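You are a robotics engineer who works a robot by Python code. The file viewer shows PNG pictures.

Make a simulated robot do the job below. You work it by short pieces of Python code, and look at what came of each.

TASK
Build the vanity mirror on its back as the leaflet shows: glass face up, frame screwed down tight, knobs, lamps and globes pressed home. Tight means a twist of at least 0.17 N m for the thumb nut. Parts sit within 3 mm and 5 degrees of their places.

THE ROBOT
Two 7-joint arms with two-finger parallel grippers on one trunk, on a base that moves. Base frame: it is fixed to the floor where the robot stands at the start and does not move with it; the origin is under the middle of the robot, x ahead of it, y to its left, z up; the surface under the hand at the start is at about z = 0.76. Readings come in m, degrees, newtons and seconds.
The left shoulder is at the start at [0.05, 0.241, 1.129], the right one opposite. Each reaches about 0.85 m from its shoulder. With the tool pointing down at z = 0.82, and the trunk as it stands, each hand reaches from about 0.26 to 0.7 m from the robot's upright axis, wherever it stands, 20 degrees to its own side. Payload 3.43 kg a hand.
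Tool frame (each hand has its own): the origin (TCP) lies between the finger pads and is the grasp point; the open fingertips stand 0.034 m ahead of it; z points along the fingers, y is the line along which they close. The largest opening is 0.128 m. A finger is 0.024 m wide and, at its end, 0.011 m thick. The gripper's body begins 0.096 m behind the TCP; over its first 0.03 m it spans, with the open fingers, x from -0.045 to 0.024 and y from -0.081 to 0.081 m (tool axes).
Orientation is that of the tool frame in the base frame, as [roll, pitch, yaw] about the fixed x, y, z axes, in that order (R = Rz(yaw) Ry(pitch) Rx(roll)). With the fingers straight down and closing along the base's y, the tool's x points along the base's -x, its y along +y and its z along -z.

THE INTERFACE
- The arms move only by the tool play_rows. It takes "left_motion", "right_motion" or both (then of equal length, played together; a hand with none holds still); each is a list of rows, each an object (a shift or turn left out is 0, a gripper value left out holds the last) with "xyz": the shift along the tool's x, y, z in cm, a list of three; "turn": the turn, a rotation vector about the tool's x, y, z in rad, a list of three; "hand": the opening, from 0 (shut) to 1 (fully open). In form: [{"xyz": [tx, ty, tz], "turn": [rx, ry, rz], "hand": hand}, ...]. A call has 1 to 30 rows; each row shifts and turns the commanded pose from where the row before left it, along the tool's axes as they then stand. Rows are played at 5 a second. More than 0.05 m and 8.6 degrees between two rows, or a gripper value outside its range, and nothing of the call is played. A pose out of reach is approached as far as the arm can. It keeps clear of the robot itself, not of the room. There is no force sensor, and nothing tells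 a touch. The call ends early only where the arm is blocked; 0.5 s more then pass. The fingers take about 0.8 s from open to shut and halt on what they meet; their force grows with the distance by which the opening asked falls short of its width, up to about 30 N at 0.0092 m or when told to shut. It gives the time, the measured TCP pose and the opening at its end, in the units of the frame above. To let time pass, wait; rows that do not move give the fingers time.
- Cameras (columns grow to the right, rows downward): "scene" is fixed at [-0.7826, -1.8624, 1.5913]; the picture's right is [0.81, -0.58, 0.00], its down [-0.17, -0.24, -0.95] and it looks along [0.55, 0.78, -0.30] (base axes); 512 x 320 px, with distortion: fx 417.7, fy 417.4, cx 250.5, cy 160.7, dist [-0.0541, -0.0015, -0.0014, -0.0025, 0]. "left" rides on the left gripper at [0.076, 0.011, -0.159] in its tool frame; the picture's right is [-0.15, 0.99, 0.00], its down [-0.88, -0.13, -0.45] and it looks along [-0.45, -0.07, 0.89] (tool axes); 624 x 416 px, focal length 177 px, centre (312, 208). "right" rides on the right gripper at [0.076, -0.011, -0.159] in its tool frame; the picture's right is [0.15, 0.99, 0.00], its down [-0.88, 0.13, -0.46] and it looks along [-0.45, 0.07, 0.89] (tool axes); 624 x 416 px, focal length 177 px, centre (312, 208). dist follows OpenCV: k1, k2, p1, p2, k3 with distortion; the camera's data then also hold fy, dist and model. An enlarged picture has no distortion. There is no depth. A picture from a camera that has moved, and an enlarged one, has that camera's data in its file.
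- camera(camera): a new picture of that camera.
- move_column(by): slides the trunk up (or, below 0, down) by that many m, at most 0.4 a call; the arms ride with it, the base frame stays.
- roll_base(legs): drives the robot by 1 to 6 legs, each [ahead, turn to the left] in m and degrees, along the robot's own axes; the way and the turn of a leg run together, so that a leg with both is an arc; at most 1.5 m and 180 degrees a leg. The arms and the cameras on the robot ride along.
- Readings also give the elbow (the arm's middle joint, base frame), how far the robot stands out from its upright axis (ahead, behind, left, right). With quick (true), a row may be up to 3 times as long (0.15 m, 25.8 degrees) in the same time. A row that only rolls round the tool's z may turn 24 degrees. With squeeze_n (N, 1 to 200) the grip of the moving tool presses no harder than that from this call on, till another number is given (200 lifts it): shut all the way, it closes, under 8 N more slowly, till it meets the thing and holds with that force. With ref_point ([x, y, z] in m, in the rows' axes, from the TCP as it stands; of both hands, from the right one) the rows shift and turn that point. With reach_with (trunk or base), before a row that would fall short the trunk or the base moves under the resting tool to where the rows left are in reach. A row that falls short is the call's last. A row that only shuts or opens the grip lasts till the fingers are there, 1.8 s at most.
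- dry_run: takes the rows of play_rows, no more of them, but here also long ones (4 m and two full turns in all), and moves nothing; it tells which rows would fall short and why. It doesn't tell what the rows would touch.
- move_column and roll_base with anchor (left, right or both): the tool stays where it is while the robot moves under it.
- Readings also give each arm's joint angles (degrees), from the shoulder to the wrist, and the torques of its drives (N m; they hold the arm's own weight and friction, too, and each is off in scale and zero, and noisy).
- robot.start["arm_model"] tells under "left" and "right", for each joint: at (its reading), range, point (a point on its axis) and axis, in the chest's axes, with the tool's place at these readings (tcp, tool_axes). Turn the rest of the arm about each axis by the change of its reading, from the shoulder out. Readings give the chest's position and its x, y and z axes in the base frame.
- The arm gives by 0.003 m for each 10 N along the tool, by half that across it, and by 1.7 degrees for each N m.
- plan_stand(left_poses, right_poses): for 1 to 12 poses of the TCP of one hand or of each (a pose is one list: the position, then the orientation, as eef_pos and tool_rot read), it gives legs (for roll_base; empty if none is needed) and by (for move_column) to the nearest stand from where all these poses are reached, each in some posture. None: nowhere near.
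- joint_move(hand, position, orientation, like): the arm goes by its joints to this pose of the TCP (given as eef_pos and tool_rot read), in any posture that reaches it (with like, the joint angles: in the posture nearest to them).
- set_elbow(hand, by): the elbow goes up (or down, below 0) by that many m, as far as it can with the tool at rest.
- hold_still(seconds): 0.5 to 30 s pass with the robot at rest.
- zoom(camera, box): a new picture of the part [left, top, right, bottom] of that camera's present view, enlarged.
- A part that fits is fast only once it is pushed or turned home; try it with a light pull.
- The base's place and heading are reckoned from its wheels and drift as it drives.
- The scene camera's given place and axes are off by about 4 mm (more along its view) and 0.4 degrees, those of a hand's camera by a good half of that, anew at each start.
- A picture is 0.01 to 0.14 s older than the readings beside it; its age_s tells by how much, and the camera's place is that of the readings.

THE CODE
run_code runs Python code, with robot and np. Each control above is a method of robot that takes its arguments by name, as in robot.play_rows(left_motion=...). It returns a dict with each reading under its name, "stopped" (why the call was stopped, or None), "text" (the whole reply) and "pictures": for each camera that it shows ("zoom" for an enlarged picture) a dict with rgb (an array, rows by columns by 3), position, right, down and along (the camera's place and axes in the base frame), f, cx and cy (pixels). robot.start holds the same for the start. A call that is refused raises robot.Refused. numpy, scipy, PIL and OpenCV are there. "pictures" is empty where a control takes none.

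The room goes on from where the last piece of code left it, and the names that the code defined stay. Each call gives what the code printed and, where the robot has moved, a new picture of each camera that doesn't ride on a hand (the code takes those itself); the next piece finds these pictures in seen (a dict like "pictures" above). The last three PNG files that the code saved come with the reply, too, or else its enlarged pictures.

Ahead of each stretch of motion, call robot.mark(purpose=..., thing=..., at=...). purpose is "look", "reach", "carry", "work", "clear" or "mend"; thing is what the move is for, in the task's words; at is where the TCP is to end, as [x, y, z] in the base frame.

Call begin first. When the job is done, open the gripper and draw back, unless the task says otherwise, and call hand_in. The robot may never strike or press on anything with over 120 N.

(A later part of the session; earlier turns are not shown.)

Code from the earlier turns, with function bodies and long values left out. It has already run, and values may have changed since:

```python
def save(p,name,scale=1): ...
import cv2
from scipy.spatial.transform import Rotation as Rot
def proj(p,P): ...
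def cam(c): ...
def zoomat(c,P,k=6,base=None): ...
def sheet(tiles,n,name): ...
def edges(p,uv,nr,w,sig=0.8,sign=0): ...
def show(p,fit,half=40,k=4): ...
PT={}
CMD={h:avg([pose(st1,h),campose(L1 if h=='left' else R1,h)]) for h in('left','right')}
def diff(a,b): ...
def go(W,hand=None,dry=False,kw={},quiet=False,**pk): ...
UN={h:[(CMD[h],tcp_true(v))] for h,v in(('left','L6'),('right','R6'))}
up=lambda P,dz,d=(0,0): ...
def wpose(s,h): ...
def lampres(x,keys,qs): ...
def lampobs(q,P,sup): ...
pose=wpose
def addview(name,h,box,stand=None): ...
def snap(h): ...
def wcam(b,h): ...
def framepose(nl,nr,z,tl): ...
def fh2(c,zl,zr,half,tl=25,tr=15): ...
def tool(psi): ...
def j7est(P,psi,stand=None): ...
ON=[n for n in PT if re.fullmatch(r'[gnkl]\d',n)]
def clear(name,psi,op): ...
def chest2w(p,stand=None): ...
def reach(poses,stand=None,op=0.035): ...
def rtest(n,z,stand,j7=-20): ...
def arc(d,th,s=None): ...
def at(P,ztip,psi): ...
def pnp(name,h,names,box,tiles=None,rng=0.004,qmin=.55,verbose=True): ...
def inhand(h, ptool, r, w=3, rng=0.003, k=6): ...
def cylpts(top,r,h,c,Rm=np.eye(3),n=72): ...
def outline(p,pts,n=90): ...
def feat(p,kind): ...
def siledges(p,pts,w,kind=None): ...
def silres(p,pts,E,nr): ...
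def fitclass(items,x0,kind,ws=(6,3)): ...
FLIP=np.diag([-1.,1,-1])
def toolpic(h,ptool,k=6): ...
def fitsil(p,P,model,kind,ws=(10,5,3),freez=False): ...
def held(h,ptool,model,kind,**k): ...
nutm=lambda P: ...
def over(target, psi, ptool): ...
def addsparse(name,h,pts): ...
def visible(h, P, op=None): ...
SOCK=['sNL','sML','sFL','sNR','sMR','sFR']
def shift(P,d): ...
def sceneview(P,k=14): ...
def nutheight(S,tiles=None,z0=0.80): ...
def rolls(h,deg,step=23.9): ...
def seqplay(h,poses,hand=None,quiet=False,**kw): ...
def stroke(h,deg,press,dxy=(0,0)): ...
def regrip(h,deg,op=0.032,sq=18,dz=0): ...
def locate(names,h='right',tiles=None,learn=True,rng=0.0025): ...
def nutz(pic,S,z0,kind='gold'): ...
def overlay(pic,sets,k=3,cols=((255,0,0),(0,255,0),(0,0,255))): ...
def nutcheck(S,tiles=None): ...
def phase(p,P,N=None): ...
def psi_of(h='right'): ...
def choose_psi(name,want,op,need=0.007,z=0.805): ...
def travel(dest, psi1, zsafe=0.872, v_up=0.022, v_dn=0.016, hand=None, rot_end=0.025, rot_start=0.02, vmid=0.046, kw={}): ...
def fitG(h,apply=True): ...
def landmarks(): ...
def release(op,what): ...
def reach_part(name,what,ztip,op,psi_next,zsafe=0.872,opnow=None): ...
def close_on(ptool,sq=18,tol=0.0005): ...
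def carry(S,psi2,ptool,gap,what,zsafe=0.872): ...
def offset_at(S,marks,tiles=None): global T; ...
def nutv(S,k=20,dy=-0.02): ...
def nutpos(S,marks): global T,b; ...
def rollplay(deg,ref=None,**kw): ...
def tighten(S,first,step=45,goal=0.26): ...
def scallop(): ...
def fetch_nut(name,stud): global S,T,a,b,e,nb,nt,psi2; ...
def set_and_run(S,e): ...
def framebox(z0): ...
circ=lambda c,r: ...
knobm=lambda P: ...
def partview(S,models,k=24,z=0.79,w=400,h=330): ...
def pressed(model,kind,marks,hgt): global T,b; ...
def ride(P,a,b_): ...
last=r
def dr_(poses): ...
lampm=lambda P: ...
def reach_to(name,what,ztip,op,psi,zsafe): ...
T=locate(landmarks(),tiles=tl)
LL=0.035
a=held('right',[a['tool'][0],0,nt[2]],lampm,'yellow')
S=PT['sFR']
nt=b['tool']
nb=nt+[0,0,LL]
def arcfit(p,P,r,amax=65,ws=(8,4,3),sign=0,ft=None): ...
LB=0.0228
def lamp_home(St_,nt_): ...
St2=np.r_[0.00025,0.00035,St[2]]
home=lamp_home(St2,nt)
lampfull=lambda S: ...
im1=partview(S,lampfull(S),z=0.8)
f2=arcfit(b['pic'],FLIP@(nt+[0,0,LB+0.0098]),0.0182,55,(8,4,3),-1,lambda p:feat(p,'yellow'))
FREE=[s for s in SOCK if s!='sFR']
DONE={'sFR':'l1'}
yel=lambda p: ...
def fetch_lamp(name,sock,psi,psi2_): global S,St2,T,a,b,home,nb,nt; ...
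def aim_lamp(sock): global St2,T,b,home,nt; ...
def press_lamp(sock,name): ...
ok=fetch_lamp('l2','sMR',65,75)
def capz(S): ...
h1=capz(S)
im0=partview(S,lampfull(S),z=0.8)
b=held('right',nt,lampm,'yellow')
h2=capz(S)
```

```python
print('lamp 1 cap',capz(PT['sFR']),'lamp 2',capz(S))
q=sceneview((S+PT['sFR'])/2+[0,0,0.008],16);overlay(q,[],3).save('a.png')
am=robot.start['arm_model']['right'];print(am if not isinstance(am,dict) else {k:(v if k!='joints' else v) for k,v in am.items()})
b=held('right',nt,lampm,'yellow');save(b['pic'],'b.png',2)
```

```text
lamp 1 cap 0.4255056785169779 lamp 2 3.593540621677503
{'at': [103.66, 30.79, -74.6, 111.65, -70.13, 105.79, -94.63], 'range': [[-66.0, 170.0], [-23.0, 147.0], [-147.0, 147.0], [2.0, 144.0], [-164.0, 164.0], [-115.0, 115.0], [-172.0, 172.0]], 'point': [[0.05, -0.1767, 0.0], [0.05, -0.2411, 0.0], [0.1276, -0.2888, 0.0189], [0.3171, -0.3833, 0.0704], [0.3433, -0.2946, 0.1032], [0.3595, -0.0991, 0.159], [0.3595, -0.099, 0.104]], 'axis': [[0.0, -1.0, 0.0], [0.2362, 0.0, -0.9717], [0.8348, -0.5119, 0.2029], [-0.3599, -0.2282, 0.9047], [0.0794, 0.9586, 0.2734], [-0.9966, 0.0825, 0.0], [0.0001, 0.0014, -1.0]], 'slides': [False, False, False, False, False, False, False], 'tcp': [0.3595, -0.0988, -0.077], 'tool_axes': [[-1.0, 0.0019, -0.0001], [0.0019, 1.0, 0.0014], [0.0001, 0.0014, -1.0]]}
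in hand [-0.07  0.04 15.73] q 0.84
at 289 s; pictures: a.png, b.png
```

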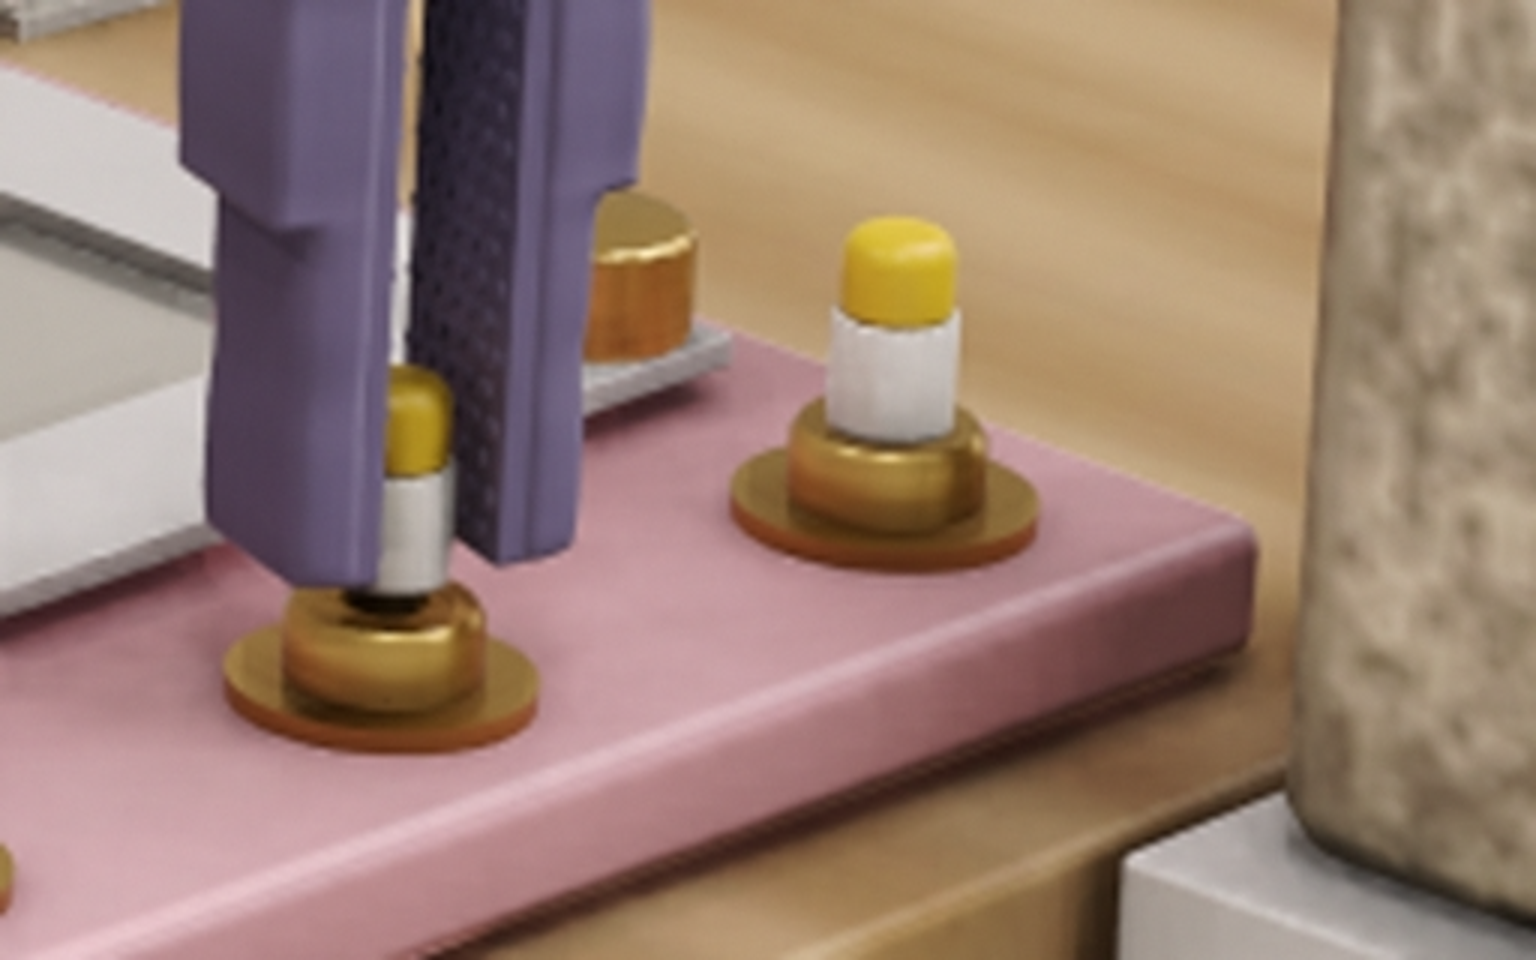

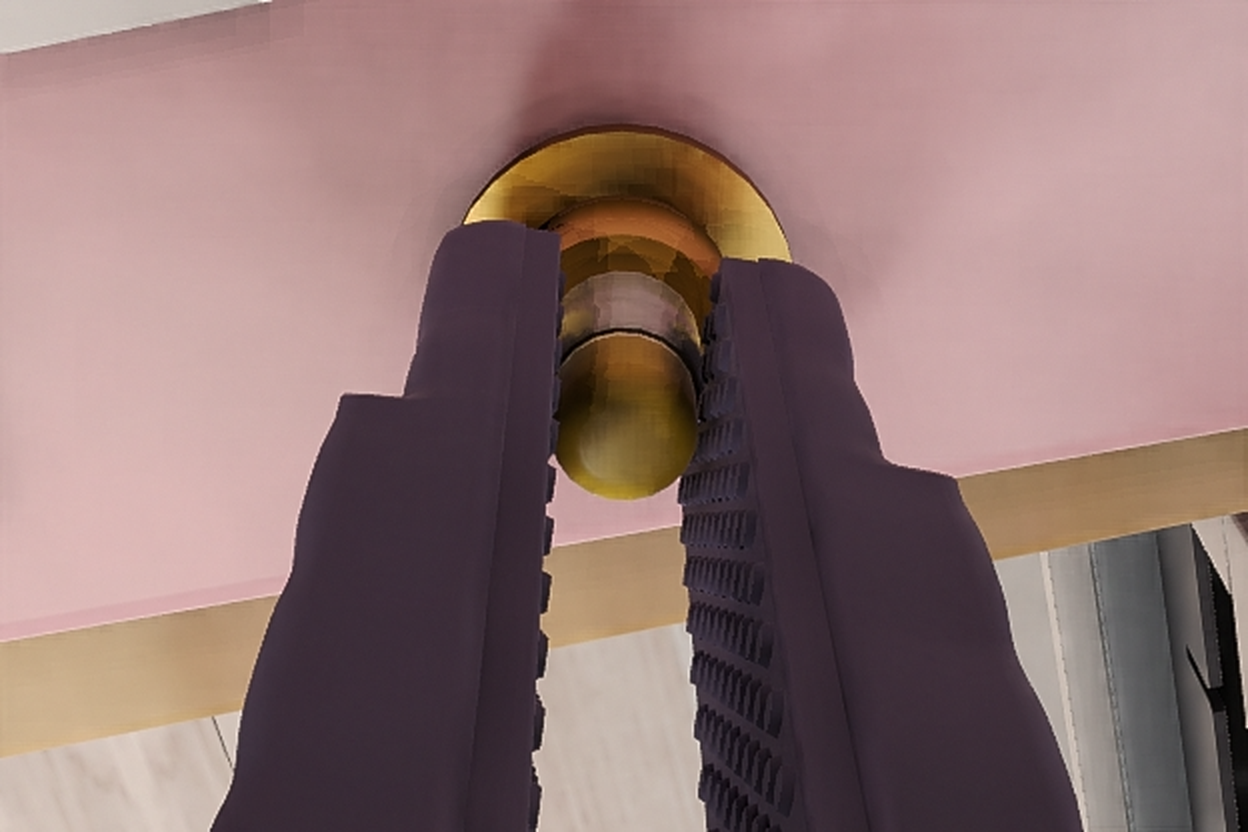

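```python
def jac(q,tip=0.04):
    pts=np.array(am['point'],float);ax=np.array(am['axis'],float);tcp=np.array(am['tcp'],float);Rt=np.array(am['tool_axes'],float).T
    for i in range(7):
        R=Rot.from_rotvec(ax[i]/np.linalg.norm(ax[i])*np.radians(q[i]-am['at'][i])).as_matrix();o=pts[i].copy()
        pts[i+1:]=(pts[i+1:]-o)@R.T+o;ax[i+1:]=ax[i+1:]@R.T;tcp=R@(tcp-o)+o;Rt=R@Rt
    P=tcp+Rt[:,2]*tip;return np.cross(ax,P-pts),Rt
def force(q,dt):
    J,Rt=jac(q);w=1/np.array([.6,.6,.4,.4,.1,.1,.1]);F=np.linalg.lstsq(J*w[:,None],np.array(dt)*w,rcond=None)[0]
    return np.round(Rt.T@F,1),np.round(dt-J@F,2)      # force that the tool puts on the part, tool axes
A=np.array
q1=[72.0,98.0,-89.2,68.8,-81.5,74.8,-71.1];f1_=(A([3.69,6.53,4.14,-0.14,0.04,0.08,0.08])+A([4.27,6.85,3.94,-0.43,0.15,0.11,-0.06]))/2
for n,t_ in(('l1 press',[1.6,2.13,2.33,1.24,1.06,0.14,-0.11]),('l1 pull',[5.26,7.32,5.35,0.76,0.93,0.48,-0.01])): print(n,*force(q1,A(t_)-f1_))
q2=[75.5,113.8,-94.9,91.0,-84.3,72.0,-60.1];f2_=(A([-0.19,4.29,4.18,-0.44,0.15,0.19,-0.04])+A([0.18,4.32,4.26,-0.6,0.07,0.16,-0.11]))/2
for n,t_ in(('l2 press',[-0.41,1.64,2.58,0.97,0.68,-1.13,-0.15]),('l2 pull',[0.88,3.15,4.44,0.49,0.41,-0.3,0.04]),('l2 press2',[-1.22,-0.28,1.31,1.14,0.74,-1.37,-0.05]),('l2 pull2',[1.2,3.54,4.6,0.4,0.47,-0.36,-0.12])): print(n,*force(q2,A(t_)-f2_))
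q3=[73.1,79.2,-87.5,122.7,-100.4,79.9,44.2];f3_=(A([7.39,4.11,3.72,1.54,0.0,-0.12,-0.06])+A([8.03,3.36,3.52,1.76,0.04,0.05,-0.03]))/2
for n,t_ in(('k2 press',[3.83,1.46,1.85,0.84,-0.21,-0.69,0.0]),('k2 pull',[9.63,3.24,5.31,2.66,0.37,-0.33,0.03])): print(n,*force(q3,A(t_)-f3_))
q3=[75.0,66.9,-89.2,126.8,-102.5,83.4,60.3];f3_=(A([9.24,1.98,3.9,2.05,-0.07,0.12,0.08])+A([9.83,1.45,3.47,1.98,0.09,0.12,0.02]))/2
for n,t_ in(('k1 press',[5.67,0.45,2.22,1.0,-0.5,-1.67,-0.05]),('k1 pull',[11.02,2.35,4.81,2.71,0.35,-0.58,-0.17])): print(n,*force(q3,A(t_)-f3_))
```

```text
l1 press [ 3.6 -1.2 10. ] [-0.84 -1.22  0.52 -0.34 -0.04  0.04 -0.12]
l1 pull [ 2.3 -2.4 -5.6] [-0.    0.95 -0.19  0.17  0.04 -0.04 -0.02]
l2 press [ 4.2  2.9 11.5] [-0.44  0.67  0.03  0.34  0.   -0.03 -0.08]
l2 pull [2.  0.9 1.5] [ 0.38 -0.   -0.03  0.48 -0.05  0.01  0.11]
l2 press2 [ 4.9  3.6 17.5] [-0.7  -0.22  0.21  0.21 -0.02  0.    0.02]
l2 pull2 [2.2 0.9 0.8] [ 0.53  0.41 -0.14  0.37 -0.02 -0.01 -0.05]
k2 press [ 2.4 -1.2 12. ] [-1.15 -1.18  0.64 -0.14 -0.01  0.05  0.04]
k2 pull [-0.2 -1.7 -6.3] [ 0.09 -0.05 -0.07  0.15 -0.01  0.    0.08]
k1 press [ 4.8 -4.7 15.1] [-1.03  0.73  0.51 -0.02  0.01 -0.01 -0.1 ]
k1 pull [ 0.2 -2.6 -3.7] [ 0.33  1.59 -0.16 -0.1   0.03 -0.06 -0.22]
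at 289 s; pictures: none, as the robot has not moved
```

```python
robot.mark(purpose='mend',thing='lamp',at=[float(v) for v in home[0]])
go({'right':[up(home,0.036)]},v=0.012,ramp=1);tfree=A(last['right_joint torques'])
home=(home[0]+home[1]@[-0.0005,-0.0002,0]-[0,0,0.0008],home[1])
go({'right':[up(home,0.015),up(home,-0.006)]},v=[0.011,0.004],blend=0.0003,ramp=1);h1=capz(S);im0=partview(S,lampfull(S),z=0.8);print('pressed %.2f'%h1,force(last['right_joint angles'],A(last['right_joint torques'])-tfree)[0])
go({'right':[up(home,0.0012)]},v=0.0035,ramp=1);h2=capz(S);print('pulled %.2f'%h2,force(last['right_joint angles'],A(last['right_joint torques'])-tfree)[0]);sheet([im0,partview(S,lampfull(S),z=0.8)],2,'b.png')
```

```text
t=289.9 right 4 rows; at [ 0.6199 -0.4557  0.8668] off [-2.5  0.3 -0.2] [-0.04  0.22 -0.01] op 0.0137 q [79.5, 115.3, -91.1, 92.2, -85.8, 79.5, -59.8] tau [-0.19, 4.31, 4.38, 0.71, 0.09, 0.12, 0.01]
{"right joints allow a turn about the tool's z of": [230.0, -110.0]}
t=291.9 right 9 rows; at [ 0.6184 -0.4563  0.8288] off [-3.6  0.1  4.6] [-0.1   0.03 -0.01] op 0.0137 q [78.1, 114.1, -95.8, 91.2, -85.4, 73.5, -60.1] tau [-0.74, 0.67, 2.01, 0.71, 0.54, -0.74, -0.03]
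{"right joints allow a turn about the tool's z of": [230.0, -110.0]}
pressed 0.34 [ 3.   2.  11.9]
t=292.9 right 4 rows; at [ 0.6185 -0.4563  0.8288] off [-3.5  0.1 -2.6] [-0.14  0.24 -0.01] op 0.0137 q [77.9, 114.2, -95.4, 91.4, -85.4, 73.8, -59.9] tau [1.59, 4.04, 5.82, 0.72, 0.61, -0.34, 0.03]
{"right joints allow a turn about the tool's z of": [230.0, -110.0]}
pulled 0.36 [ 2.3  0.5 -3.4]
at 293 s; pictures: scene, b.png
```

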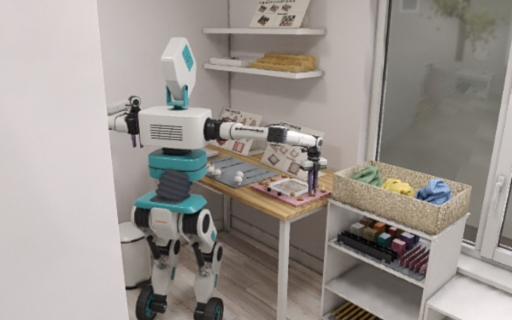

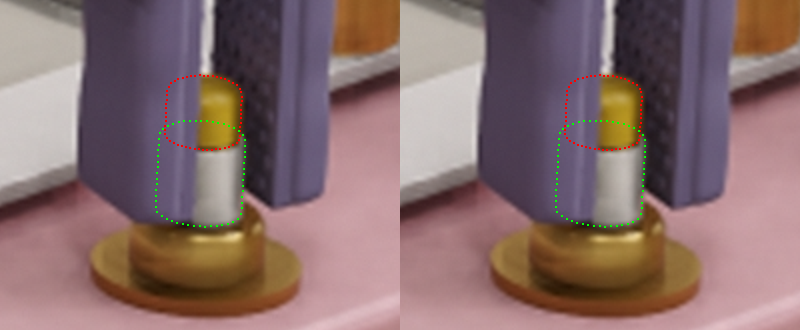

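```python
def Fnow(): return force(last['right_joint angles'],A(last['right_joint torques'])-tfree)[0]
def press_lamp(sock,name,again=False):
    global tfree
    if again:
        robot.mark(purpose='mend',thing='lamp',at=[float(v) for v in home[0]]);go({'right':[up(home,0.036)]},v=0.012,ramp=1)
    else: robot.mark(purpose='work',thing='lamp',at=[float(v) for v in home[0]])
    tfree=A(last['right_joint torques'])
    go({'right':[up(home,0.0125),up(home,-0.006)]},v=[0.011 if again else 0.005,0.004],blend=0.0003,ramp=1)
    h1=capz(S);im0=partview(S,lampfull(S),z=0.8);F1=Fnow();print('pressed %.2f'%h1,F1)
    if F1[2]>24 or h1>1.5: sheet([im0],1,'b.png');return False
    go({'right':[up(home,0.0017)]},v=0.0035,ramp=1);h2=capz(S);print('pulled %.2f'%h2,Fnow());sheet([im0,partview(S,lampfull(S),z=0.8)],2,'b.png')
    if h2-h1>0.4: return False
    if sock in FREE: FREE.remove(sock)
    DONE[sock]=name;return True
ok=fetch_lamp('l3','sNR',8,8);print(ok)
if ok: print(press_lamp('sNR','l3'))
```

```text
right G [-0.02 -0.    0.05] [-0.2  0.  -0.1] rms [0.32 0.25 0.32]
t=293.7 right grip 0.0286 off [-1.   1.3  0.5] [0.08 0.2  0.04] tau [0.58, 3.65, 4.21, -0.52, 0.13, 0.15, -0.17] 
psi 75 8 clearance 6.1
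t=298.4 right 22 rows; at [0.4587 0.2327 0.8183] off [-3.1  0.6 -0.7] [ 0.17  0.23 -0.11] op 0.0286 q [77.9, 12.6, -87.0, 80.8, -101.6, 88.3, 98.9] tau [16.51, -0.23, 3.95, 2.21, -0.07, -0.06, 0.05]
{"right joints allow a turn about the tool's z of": [70.0, -270.0]}
R57 corr [ 0.9  0.3  0.2  0.5 -0.1  0.4] {'g1': 0.1, 'g2': 0.1, 'g6': 0.3, 'l6': 0.4, 'l3': 0.1, 'l5': 0.2} true - cmd [-0.4  0.3  0.1] [ 0.1   0.11 -0.01]
in hand [ 0.44  0.38 16.26] q 0.88
t=299.2 right grip 0.0133 off [-3.   0.4 -0.7] [ 0.17  0.23 -0.11] tau [16.03, -1.14, 4.4, 2.07, 0.02, 0.06, -0.02] 
in hand [-0.14  0.08 16.26] q 0.73
t=303.7 right 21 rows; at [ 0.5336 -0.4594  0.8466] off [-0.9 -0.1 -0.5] [-0.2  -0.03  0.09] op 0.0133 q [79.4, 130.8, -95.6, 109.6, -88.1, 74.9, 9.0] tau [-3.27, 3.88, 4.31, 0.43, -0.01, -0.05, -0.01]
{"right joints allow a turn about the tool's z of": [160.0, -180.0]}
in hand [-0.11  0.03 16.26] q 0.84
R58 corr [ 0.4  1.2 -1.6  0.5  1.   0. ] {'sNL': 0.3, 'sML': 0.2} true - cmd [-0.4  1.6  0.1] [-0.04  0.08 -0.09]
socket in tool: located [ 0.14  1.68 55.4 ] bore [-0.2   1.69] 0.56 flange [0.19 1.09] 0.88
correction [0.25 1.65] spread 0.58
True
t=305.3 right 7 rows; at [ 0.5326 -0.4598  0.8306] off [-2.4  1.   5.9] [-0.09 -0.11 -0.01] op 0.0133 q [79.5, 129.8, -98.9, 108.5, -88.9, 71.8, 8.8] tau [-3.18, 0.56, 1.8, 0.38, -0.01, -0.82, 0.03]
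{"right joints allow a turn about the tool's z of": [160.0, -180.0]}
pressed -0.01 [ 3.  -0.5 12.6]
t=306.4 right 4 rows; at [ 0.5327 -0.4598  0.8307] off [-2.3  1.  -1.7] [-0.01  0.1   0.09] op 0.0133 q [80.1, 130.1, -98.6, 108.8, -89.2, 72.7, 8.9] tau [-2.31, 4.61, 5.01, 0.33, -0.08, 0.12, -0.1]
{"right joints allow a turn about the tool's z of": [160.0, -180.0]}
pulled -0.02 [-0.5  0.3 -3.4]
True
at 306 s; pictures: scene, a.png, b.png
```

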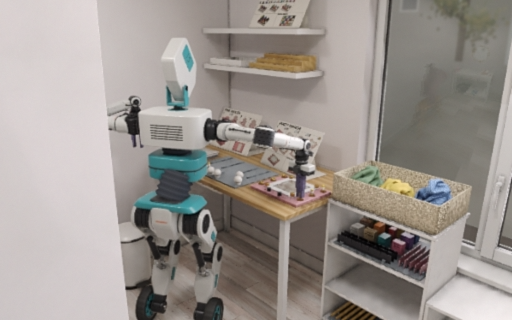

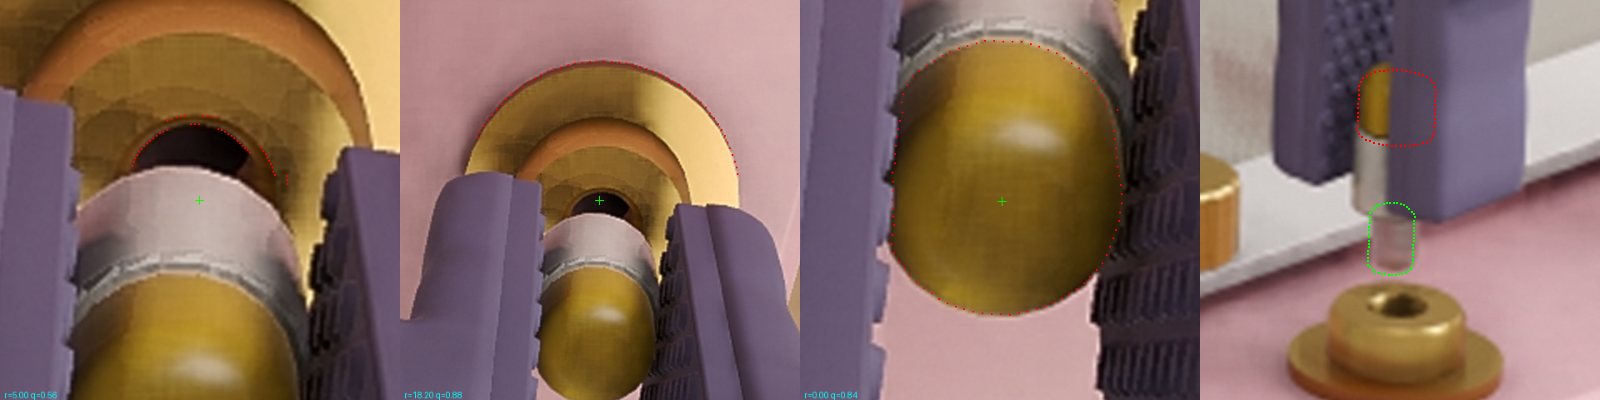

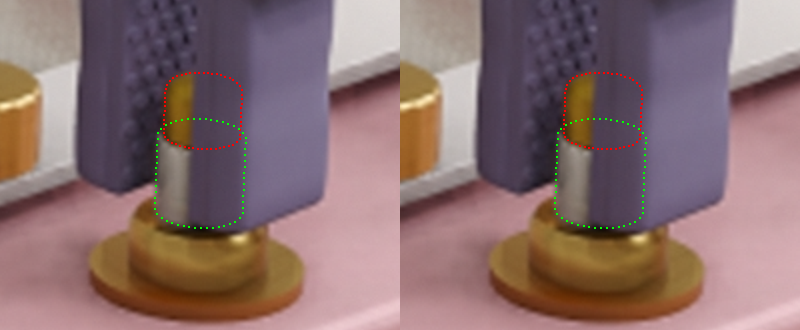

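```python
ok=fetch_lamp('l4','sFL',8,8);print(ok)
if ok: print(press_lamp('sFL','l4'))
```

```text
right G [-0.    0.03 -0.01] [-0.2  0.2  0. ] rms [0.32 0.63 0.24]
t=307.0 right grip 0.0286 off [-3.2  0.9  0.4] [ 0.   -0.03  0.1 ] tau [-3.17, 2.68, 4.12, 0.34, 0.02, -0.02, 0.01] 
psi 8 8 clearance 6.1
t=311.8 right 23 rows; at [0.456  0.2723 0.8183] off [-2.9  0.3 -0.7] [-0.   -0.    0.09] op 0.0286 q [79.2, 4.6, -87.4, 69.2, -100.6, 87.8, 95.4] tau [16.65, -2.07, 3.79, 1.65, -0.04, -0.1, -0.09]
{"right joints allow a turn about the tool's z of": [80.0, -260.0]}
R59 corr [-1.6  0.3  0.5  0.6 -0.6  0.9] {'g1': 0.1, 'g2': 0.1, 'g5': 0.2, 'g6': 0.1, 'l4': 0.2, 'l6': 0.3} true - cmd [-0.3 -0.4  0.9] [-0.12  0.03  0.04]
in hand [ 0.46 -0.33 17.05] q 0.87
t=312.6 right grip 0.0132 off [-2.9  0.3 -0.8] [-0.   -0.    0.09] tau [16.69, -1.43, 3.95, 1.68, 0.07, 0.04, -0.04] 
in hand [-0.02  0.09 17.05] q 0.76
t=316.4 right 17 rows; at [ 0.695  -0.1604  0.8481] off [-1.6  0.8  0.2] [-0.   -0.    0.09] op 0.0132 q [76.1, 76.1, -81.1, 92.5, -93.6, 85.6, 47.0] tau [9.89, 4.16, 4.33, 1.02, 0.06, -0.1, -0.06]
{"right joints allow a turn about the tool's z of": [120.0, -220.0]}
in hand [-0.07  0.1  17.05] q 0.81
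no landmarks 'NoneType' object has no attribute 'update'
socket in tool: located [-0.02  0.09 56.05] bore [0.21 0.34] 0.76 flange [ 0.66 -0.1 ] 1.0
correction [ 0.28 -0.01] spread 0.45
True
t=317.9 right 7 rows; at [ 0.6929 -0.1615  0.8297] off [-3.9 -0.4  4. ] [-0.1  -0.01  0.09] op 0.0132 q [74.0, 75.5, -81.8, 91.6, -94.2, 83.0, 46.8] tau [6.96, 0.92, 3.03, 0.62, -0.02, -1.67, -0.09]
{"right joints allow a turn about the tool's z of": [120.0, -220.0]}
pressed 0.65 [ 4.2 -4.  11.1]
t=318.8 right 4 rows; at [ 0.693  -0.1615  0.8297] off [-3.8 -0.4 -3.7] [-0.13  0.18  0.09] op 0.0132 q [74.1, 75.6, -81.7, 91.8, -94.2, 83.3, 46.9] tau [12.73, 4.22, 5.71, 1.92, 0.02, -0.48, -0.01]
{"right joints allow a turn about the tool's z of": [120.0, -220.0]}
pulled 0.66 [ 0.9 -1.  -4.4]
True
at 319 s; pictures: scene, a.png, b.png
```

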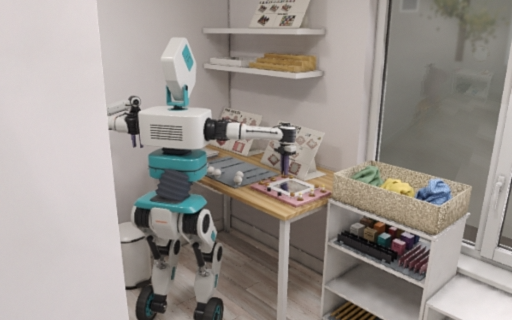

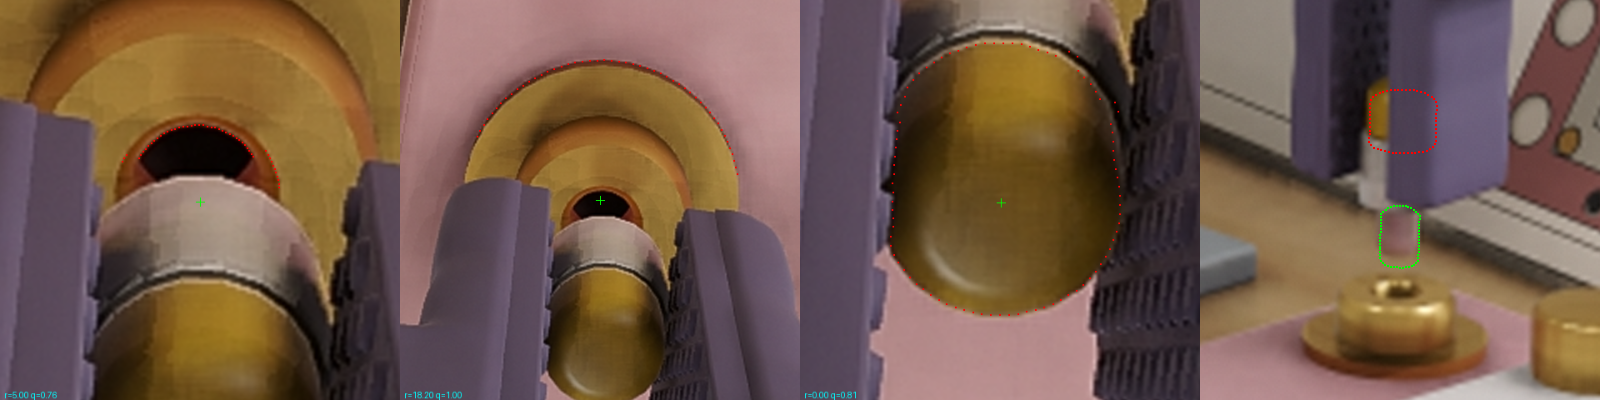

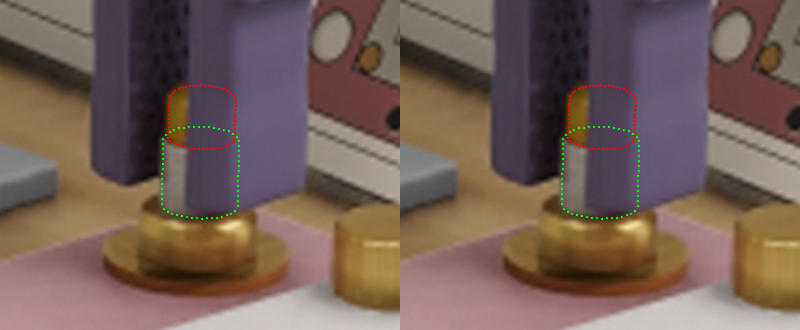

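```python
ok=fetch_lamp('l5','sML',8,8);print(ok)
if ok: print(press_lamp('sML','l5'))
```

```text
right G [0.01 0.01 0.01] [-0.  -0.1  0.1] rms [0.31 0.6  0.36]
t=319.8 right grip 0.0275 off [-3.1  0.9 -0.3] [-0.02  0.09  0.07] tau [9.83, 4.02, 4.28, 1.1, 0.04, 0.0, -0.01] 
psi 8 8 clearance 6.1
t=323.6 right 18 rows; at [0.4537 0.3124 0.8189] off [-2.4  0.6 -0.1] [-0.13  0.18  0.09] op 0.0275 q [79.3, -4.7, -87.2, 54.0, -100.6, 87.0, 89.5] tau [16.77, -0.93, 3.43, 2.04, -0.09, -0.04, 0.0]
{"right joints allow a turn about the tool's z of": [80.0, -260.0]}
R61 corr [-2.2  0.4 -0.2  0.9 -0.1  1.3] {'g1': 0.2, 'g2': 0.1, 'l5': 0.1} true - cmd [ 0.2 -0.2  1.2] [-0.19  0.09 -0.  ]
in hand [-0.14 -0.22 17.35] q 0.89
t=324.4 right grip 0.0137 off [-2.2  0.4 -0.2] [-0.11  0.09  0.09] tau [17.15, -2.11, 3.45, 1.87, 0.05, 0.06, -0.04] 
in hand [-0.61  0.32 17.35] q 0.74
t=328.1 right 17 rows; at [ 0.607  -0.1642  0.8471] off [-3.3  0.1 -1.1] [-0.13  0.18  0.09] op 0.0137 q [71.6, 85.4, -79.6, 113.8, -94.6, 83.6, 59.3] tau [7.15, 5.24, 4.43, 1.74, 0.02, -0.11, 0.05]
{"right joints allow a turn about the tool's z of": [110.0, -230.0]}
in hand [-0.6   0.14 17.35] q 0.81
no landmarks 'NoneType' object has no attribute 'update'
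socket in tool: located [-0.61  0.32 56.35] bore [-0.6   1.48] 0.76 flange [-0.09  1.01] 0.94
correction [0.   0.87] spread 0.69
True
t=329.7 right 7 rows; at [ 0.6067 -0.166   0.8306] off [-3.7 -0.9  4.6] [-0.31  0.06  0.09] op 0.0137 q [69.5, 84.9, -80.8, 113.1, -96.1, 80.7, 59.3] tau [4.14, 1.76, 2.43, 1.09, -0.19, -1.66, -0.07]
{"right joints allow a turn about the tool's z of": [110.0, -230.0]}
pressed 0.45 [ 3.6 -4.5 14. ]
t=330.9 right 4 rows; at [ 0.6066 -0.164   0.8336] off [-3.8  1.1 -0.1] [-0.33  0.16  0.09] op 0.0137 q [69.7, 85.0, -80.4, 113.3, -95.8, 81.4, 59.4] tau [8.81, 4.25, 4.64, 0.41, -0.08, -0.39, -0.07]
{"right joints allow a turn about the tool's z of": [110.0, -230.0]}
pulled 3.31 [ 1.1 -0.6 -0.4]
False
at 331 s; pictures: scene, a.png, b.png
```

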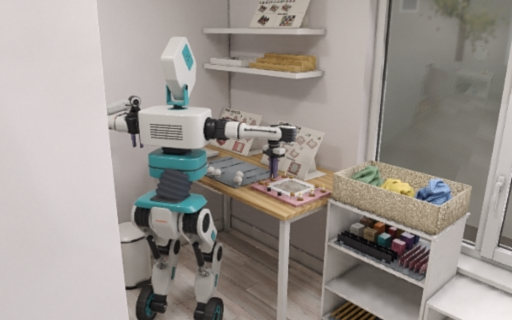

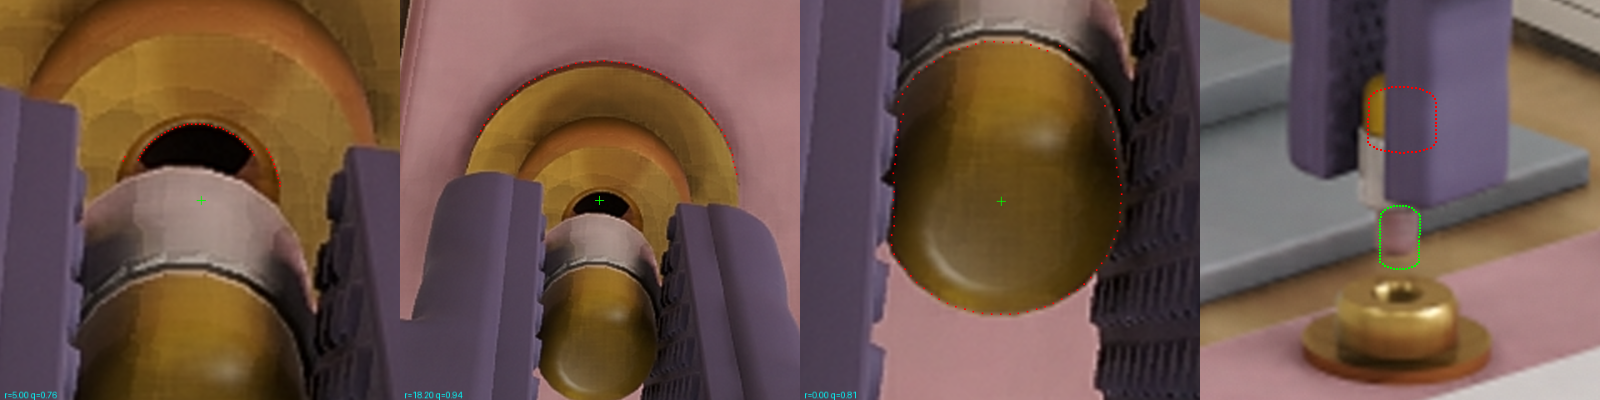

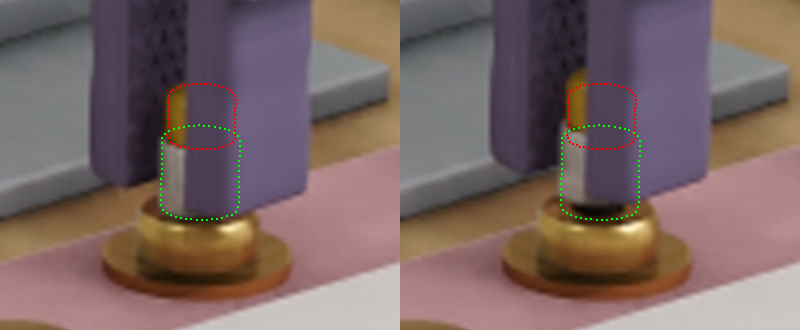

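```python
home=(home[0]+home[1]@[-0.0002,0.0001,0]-[0,0,0.0012],home[1])
print(press_lamp('sML','l5',again=True))
```

```text
t=332.0 right 4 rows; at [ 0.6075 -0.1636  0.8664] off [-2.8  1.7 -0.4] [ 0.03 -0.2  -0.01] op 0.0137 q [72.4, 86.1, -77.1, 114.5, -93.1, 86.1, 59.1] tau [7.3, 3.7, 4.08, 0.7, 0.12, 0.08, -0.07]
{"right joints allow a turn about the tool's z of": [110.0, -230.0]}
t=333.8 right 8 rows; at [ 0.608  -0.1647  0.8305] off [-2.2  0.6  5.7] [-0.09 -0.11 -0.01] op 0.0137 q [68.2, 85.1, -79.5, 113.2, -96.2, 80.6, 59.3] tau [3.91, 1.38, 2.18, 0.49, -0.34, -1.92, -0.03]
{"right joints allow a turn about the tool's z of": [110.0, -230.0]}
pressed 0.43 [ 5.1 -5.3 15.5]
t=334.7 right 4 rows; at [ 0.6081 -0.1648  0.8305] off [-2.1  0.5 -2. ] [-0.   -0.   -0.01] op 0.0137 q [68.2, 85.2, -79.4, 113.4, -96.1, 80.8, 59.4] tau [8.8, 5.84, 4.56, 1.83, -0.04, -0.85, -0.05]
{"right joints allow a turn about the tool's z of": [110.0, -230.0]}
pulled 0.45 [ 1.9 -2.3 -0.4]
True
at 335 s; pictures: scene, b.png
```

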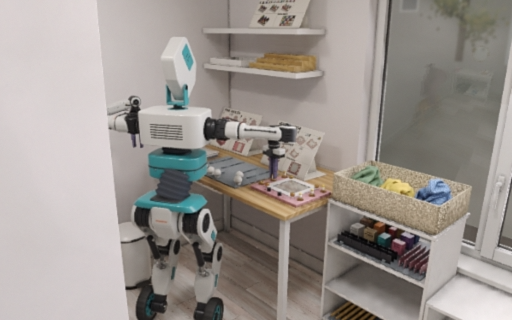

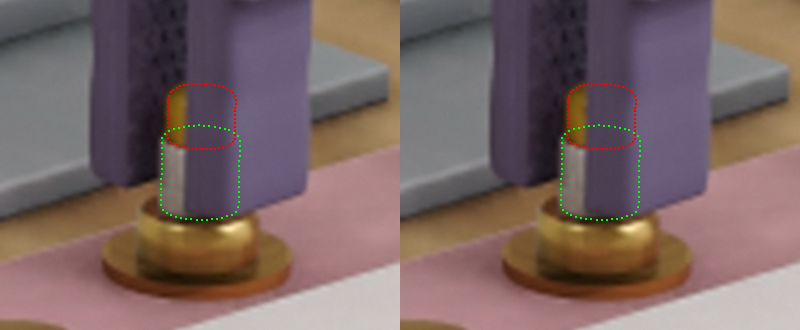

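```python
robot.mark(purpose='work',thing='lamp',at=[float(v) for v in home[0]])
go({'right':[up(home,0.0028)]},v=0.002,ramp=1);print('pulled %.2f'%capz(S),Fnow())
```

```text
t=335.5 right 2 rows; at [ 0.6072 -0.1637  0.8334] off [-3.1  1.6 -0.2] [ 0.01 -0.1  -0.01] op 0.0137 q [68.4, 85.2, -79.1, 113.5, -95.9, 81.1, 59.3] tau [9.04, 5.21, 4.67, 1.53, -0.07, -0.77, -0.03]
{"right joints allow a turn about the tool's z of": [110.0, -230.0]}
pulled 3.18 [ 2.  -2.  -0.8]
at 335 s; pictures: scene, 1447_zoom.png
```

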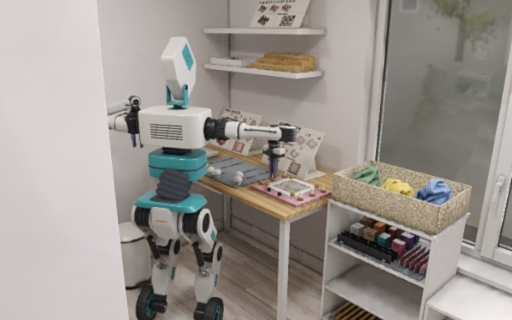

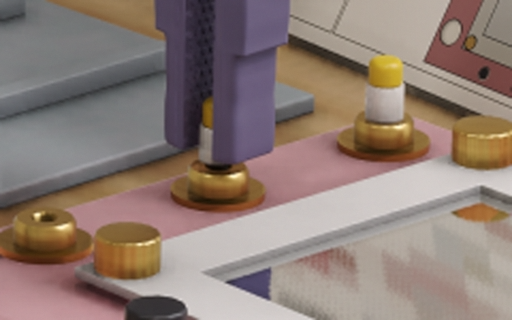

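```python
tt=[]
for i in range(8):
    r_=robot.camera(camera='right');tt.append(r_.get('right_joint torques'))
print(r_.keys());print(r_.get('time'));print(np.array(tt) if tt[0] else None)
print(last['chest position'],last['chest axes'])
```

```text
dict_keys(['stopped', 'text', 'taken', 'pictures'])
None
None
[0.0636, -0.0388, 1.1318] [[0.803, 0.596, 0.0002], [-0.596, 0.803, 0.0], [-0.0002, -0.0001, 1.0]]
at 335 s; pictures: none, as the robot has not moved
```

```python
r_=robot.dry_run(right_motion=[dict(xyz=[0,0,0])]);print(r_)
bb=cam('right');save(bb,'a.png',2)
save(zoomat('scene',[0.83,0.0,0.87],6),'b.png',2.5)
```

```text
{'stopped': None, 'text': 'every row is in reach', 'every row is in reach': '', 'pictures': {}}
at 335 s; pictures: scene, a.png, b.png
```

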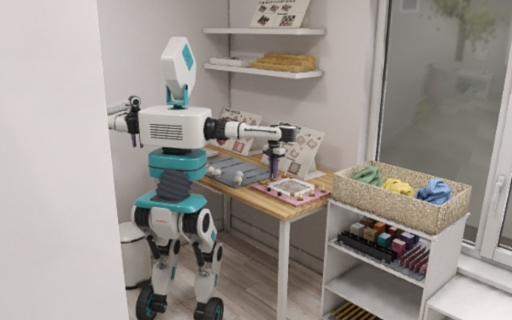

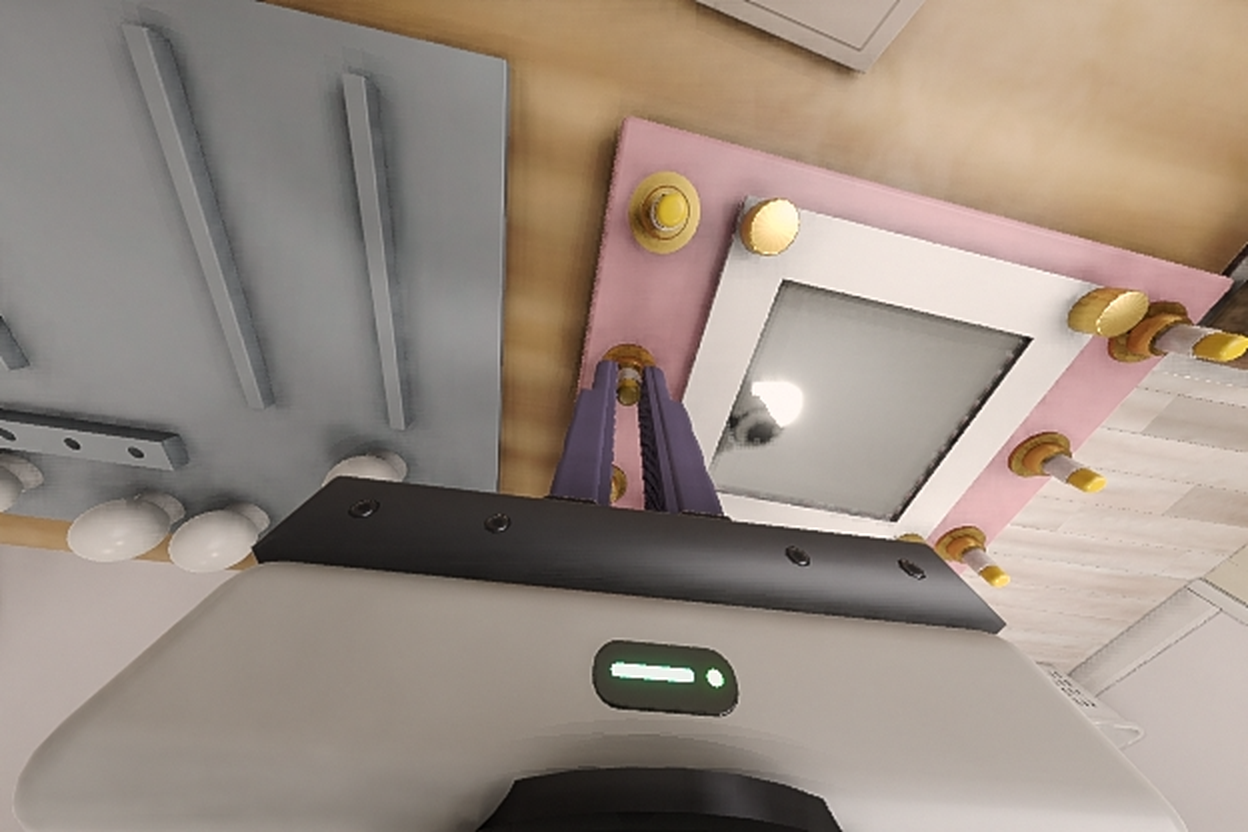

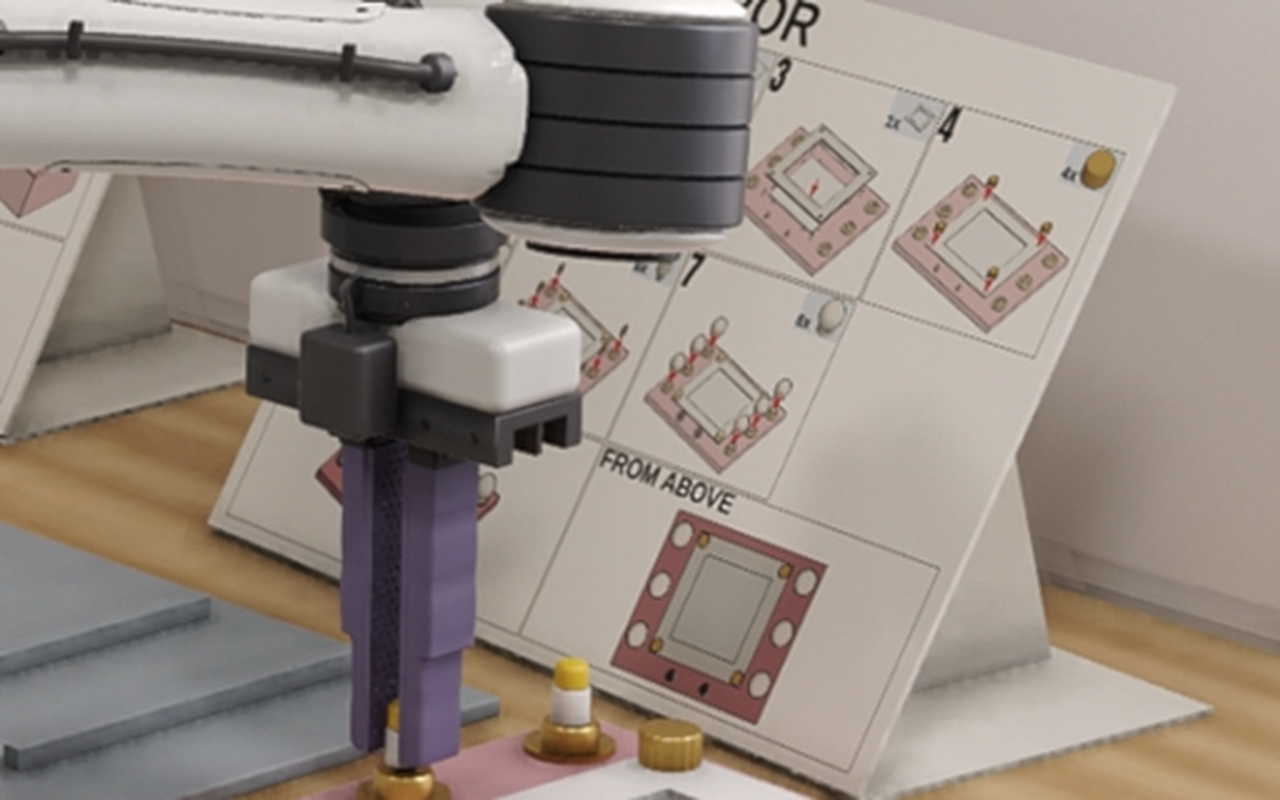

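```python
def capz_at(P,w=4):
    q=sceneview(np.r_[P[:2],P[2]-0.012],24);o,nr=outline(q,lampm(P),120);m=nr[:,1]<-0.85;o,nr=o[m],nr[m];sc_=np.linalg.norm(proj(q,P+[0,0,0.001])-proj(q,P))
    E,g=edges(feat(q,'yellow'),o,np.tile([0,-1.],(len(o),1)),w*sc_,sign=-1);k=g>0.6*g.max();return float(np.median(o[k,1]-E[k,1])/sc_)
def aim2(sock):
    global nt,b,home,St2
    b=held('right',nt,lampm,'yellow');nt=b['tool'];p_,R_=CMD['right'];Pl=p_+R_@nt
    dz=(capz_at(Pl)-0.4)/1000;St=R_.T@(S-p_-[0,0,dz]);p=b['pic']
    f1=arcfit(p,FLIP@St,0.005,70,(10,5,3),sign=1);f2=arcfit(p,FLIP@(St+[0,0,0.0098]),0.0182,70,(12,5,3),-1,yel)
    print('hand high by %.2f'%(dz*1000),'socket in tool',np.round(St*1000,2),'bore',np.round(f1['tool'][:2]*1000,2),f1['q'],'flange',np.round(f2['tool'][:2]*1000,2),f2['q'])
    St2=np.r_[(f1['tool'][:2]+f2['tool'][:2])/2,St[2]];home=lamp_home(St2,nt);print('correction',np.round((St2-nt)[:2]*1000,2))
    sheet([cv2.resize(show(p,f1,60,4),(400,400)),cv2.resize(show(p,f2,120,2),(400,400)),cv2.resize(show(p,b,60,4),(400,400)),partview(S,[lampm(Pl+[0,0,dz]),cylpts(Pl+[0,0,dz-LB],0.0037,0.0105,0.001)],z=Pl[2]-0.022,h=400)],4,'a.png')
    return np.abs(f1['tool']-f2['tool'])[:2].max()<0.0012
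hold_=home
robot.mark(purpose='mend',thing='lamp',at=[float(v) for v in home[0]]);go({'right':[up(home,0.033)]},v=0.012,ramp=1)
print(aim2('sML'));print('home moved by (tool axes)',home[1].T@(home[0]-hold_[0])*1000)
```

```text
t=336.5 right 4 rows; at [ 0.6085 -0.1641  0.864 ] off [-1.8  1.2  0.2] [ 0.23 -0.17 -0.01] op 0.0137 q [70.9, 86.1, -76.1, 114.5, -93.4, 85.7, 59.1] tau [7.4, 4.53, 4.64, 0.64, 0.17, 0.15, -0.11]
{"right joints allow a turn about the tool's z of": [110.0, -230.0]}
in hand [-0.63  0.13 17.35] q 0.81
hand high by 1.78 socket in tool [-0.41 -0.65 73.74] bore [-2.25  1.16] 0.72 flange [-1.53  0.75] 1.0
correction [-1.26  0.82]
True
home moved by (tool axes) [-1.2624  0.8215  0.5836]
at 337 s; pictures: scene, a.png
```

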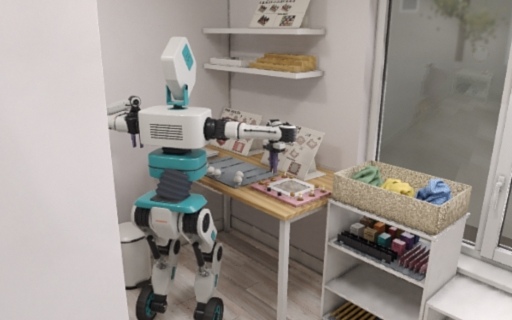

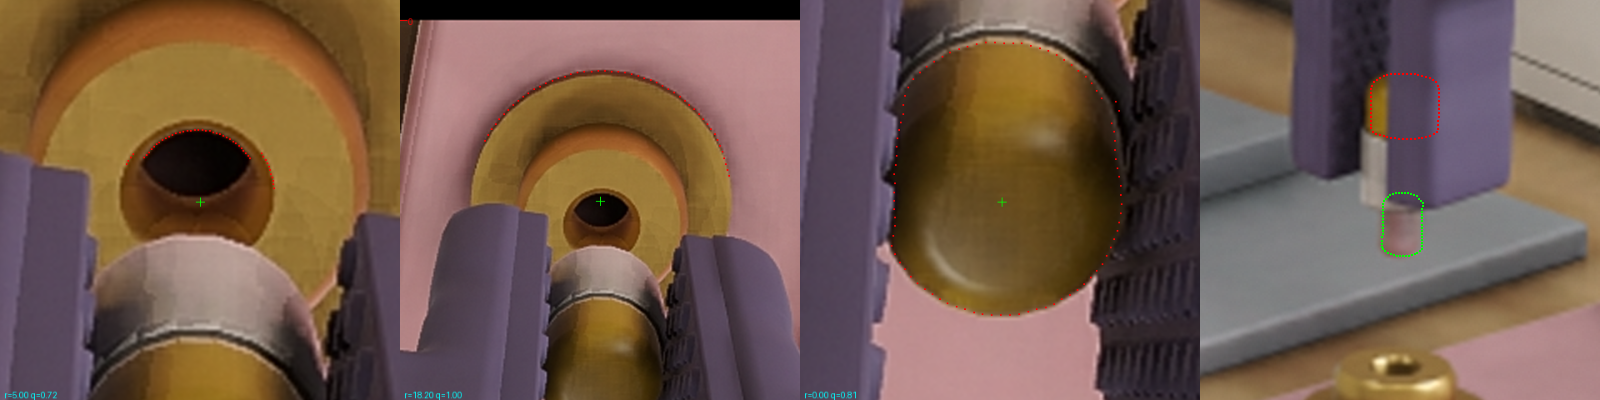

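```python
tfree=A(last['right_joint torques'])
go({'right':[up(home,0.0125),up(home,-0.0055)]},v=[0.011,0.004],blend=0.0003,ramp=1)
h1=capz(S);im0=partview(S,lampfull(S),z=0.8);print('pressed %.2f'%h1,Fnow())
go({'right':[up(home,0.002)]},v=0.0035,ramp=1);h2=capz(S);print('pulled %.2f'%h2,Fnow());sheet([im0,partview(S,lampfull(S),z=0.8)],2,'b.png')
```

```text
t=338.3 right 8 rows; at [ 0.6073 -0.1645  0.8311] off [-1.8  1.7  6.4] [ 0.14 -0.28 -0.01] op 0.0137 q [67.0, 85.4, -78.4, 113.6, -96.4, 80.2, 59.3] tau [2.92, 3.63, 1.84, 0.7, -0.15, -0.49, -0.08]
{"right joints allow a turn about the tool's z of": [110.0, -230.0]}
pressed 0.44 [ 2.  -1.4 13.5]
t=339.2 right 4 rows; at [ 0.6073 -0.1645  0.8311] off [-1.8  1.7 -1.1] [ 0.03 -0.2  -0.01] op 0.0137 q [67.1, 85.5, -78.2, 113.8, -96.3, 80.5, 59.5] tau [7.98, 5.08, 4.22, 2.47, 0.68, 0.36, 0.01]
{"right joints allow a turn about the tool's z of": [110.0, -230.0]}
pulled 0.43 [-2.3 -0.3 -2. ]
at 339 s; pictures: scene, b.png
```

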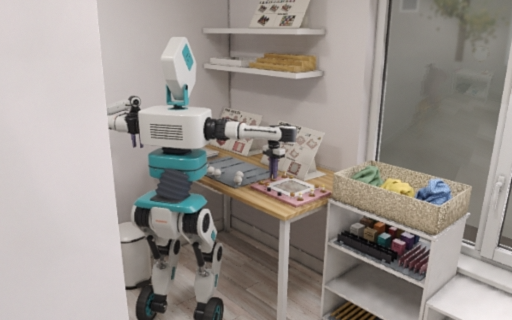

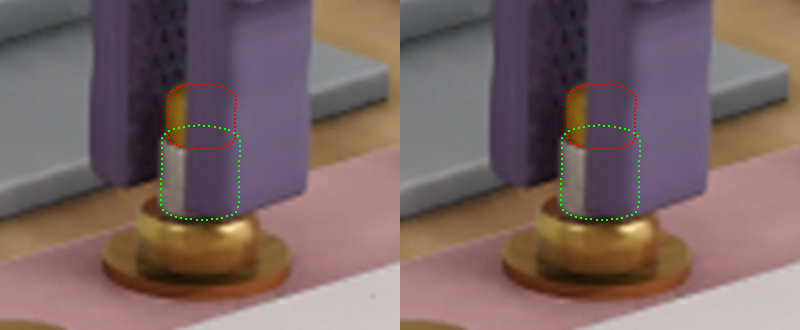

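```python
for i in range(3):
    r_=robot.camera(camera='scene');print({k:v for k,v in r_['pictures']['scene'].items() if k not in('rgb','position','right','down','along')},r_['taken'],r_['text'][:200])
ims=[]
for s_ in SOCK:
    if s_!='sNL': print(s_,'%.2f %.2f'%(capz(PT[s_]),capz(PT[s_])));ims.append(partview(PT[s_],lampfull(PT[s_]),z=0.8))
sheet(ims,3,'a.png')
```

```text
{'f': 417.7, 'cx': 250.5, 'cy': 160.7, 'fy': 417.4, 'dist': array([-0.0541, -0.0015, -0.0014, -0.0025,  0.    ]), 'model': 'radial', 'age_s': 0.101}  taken
{'f': 417.7, 'cx': 250.5, 'cy': 160.7, 'fy': 417.4, 'dist': array([-0.0541, -0.0015, -0.0014, -0.0025,  0.    ]), 'model': 'radial', 'age_s': 0.101}  taken
{'f': 417.7, 'cx': 250.5, 'cy': 160.7, 'fy': 417.4, 'dist': array([-0.0541, -0.0015, -0.0014, -0.0025,  0.    ]), 'model': 'radial', 'age_s': 0.101}  taken
sML 0.43 0.46
sFL 0.59 0.56
sNR 1.32 1.33
sMR 0.26 0.25
sFR 0.43 0.44
at 339 s; pictures: a.png
```

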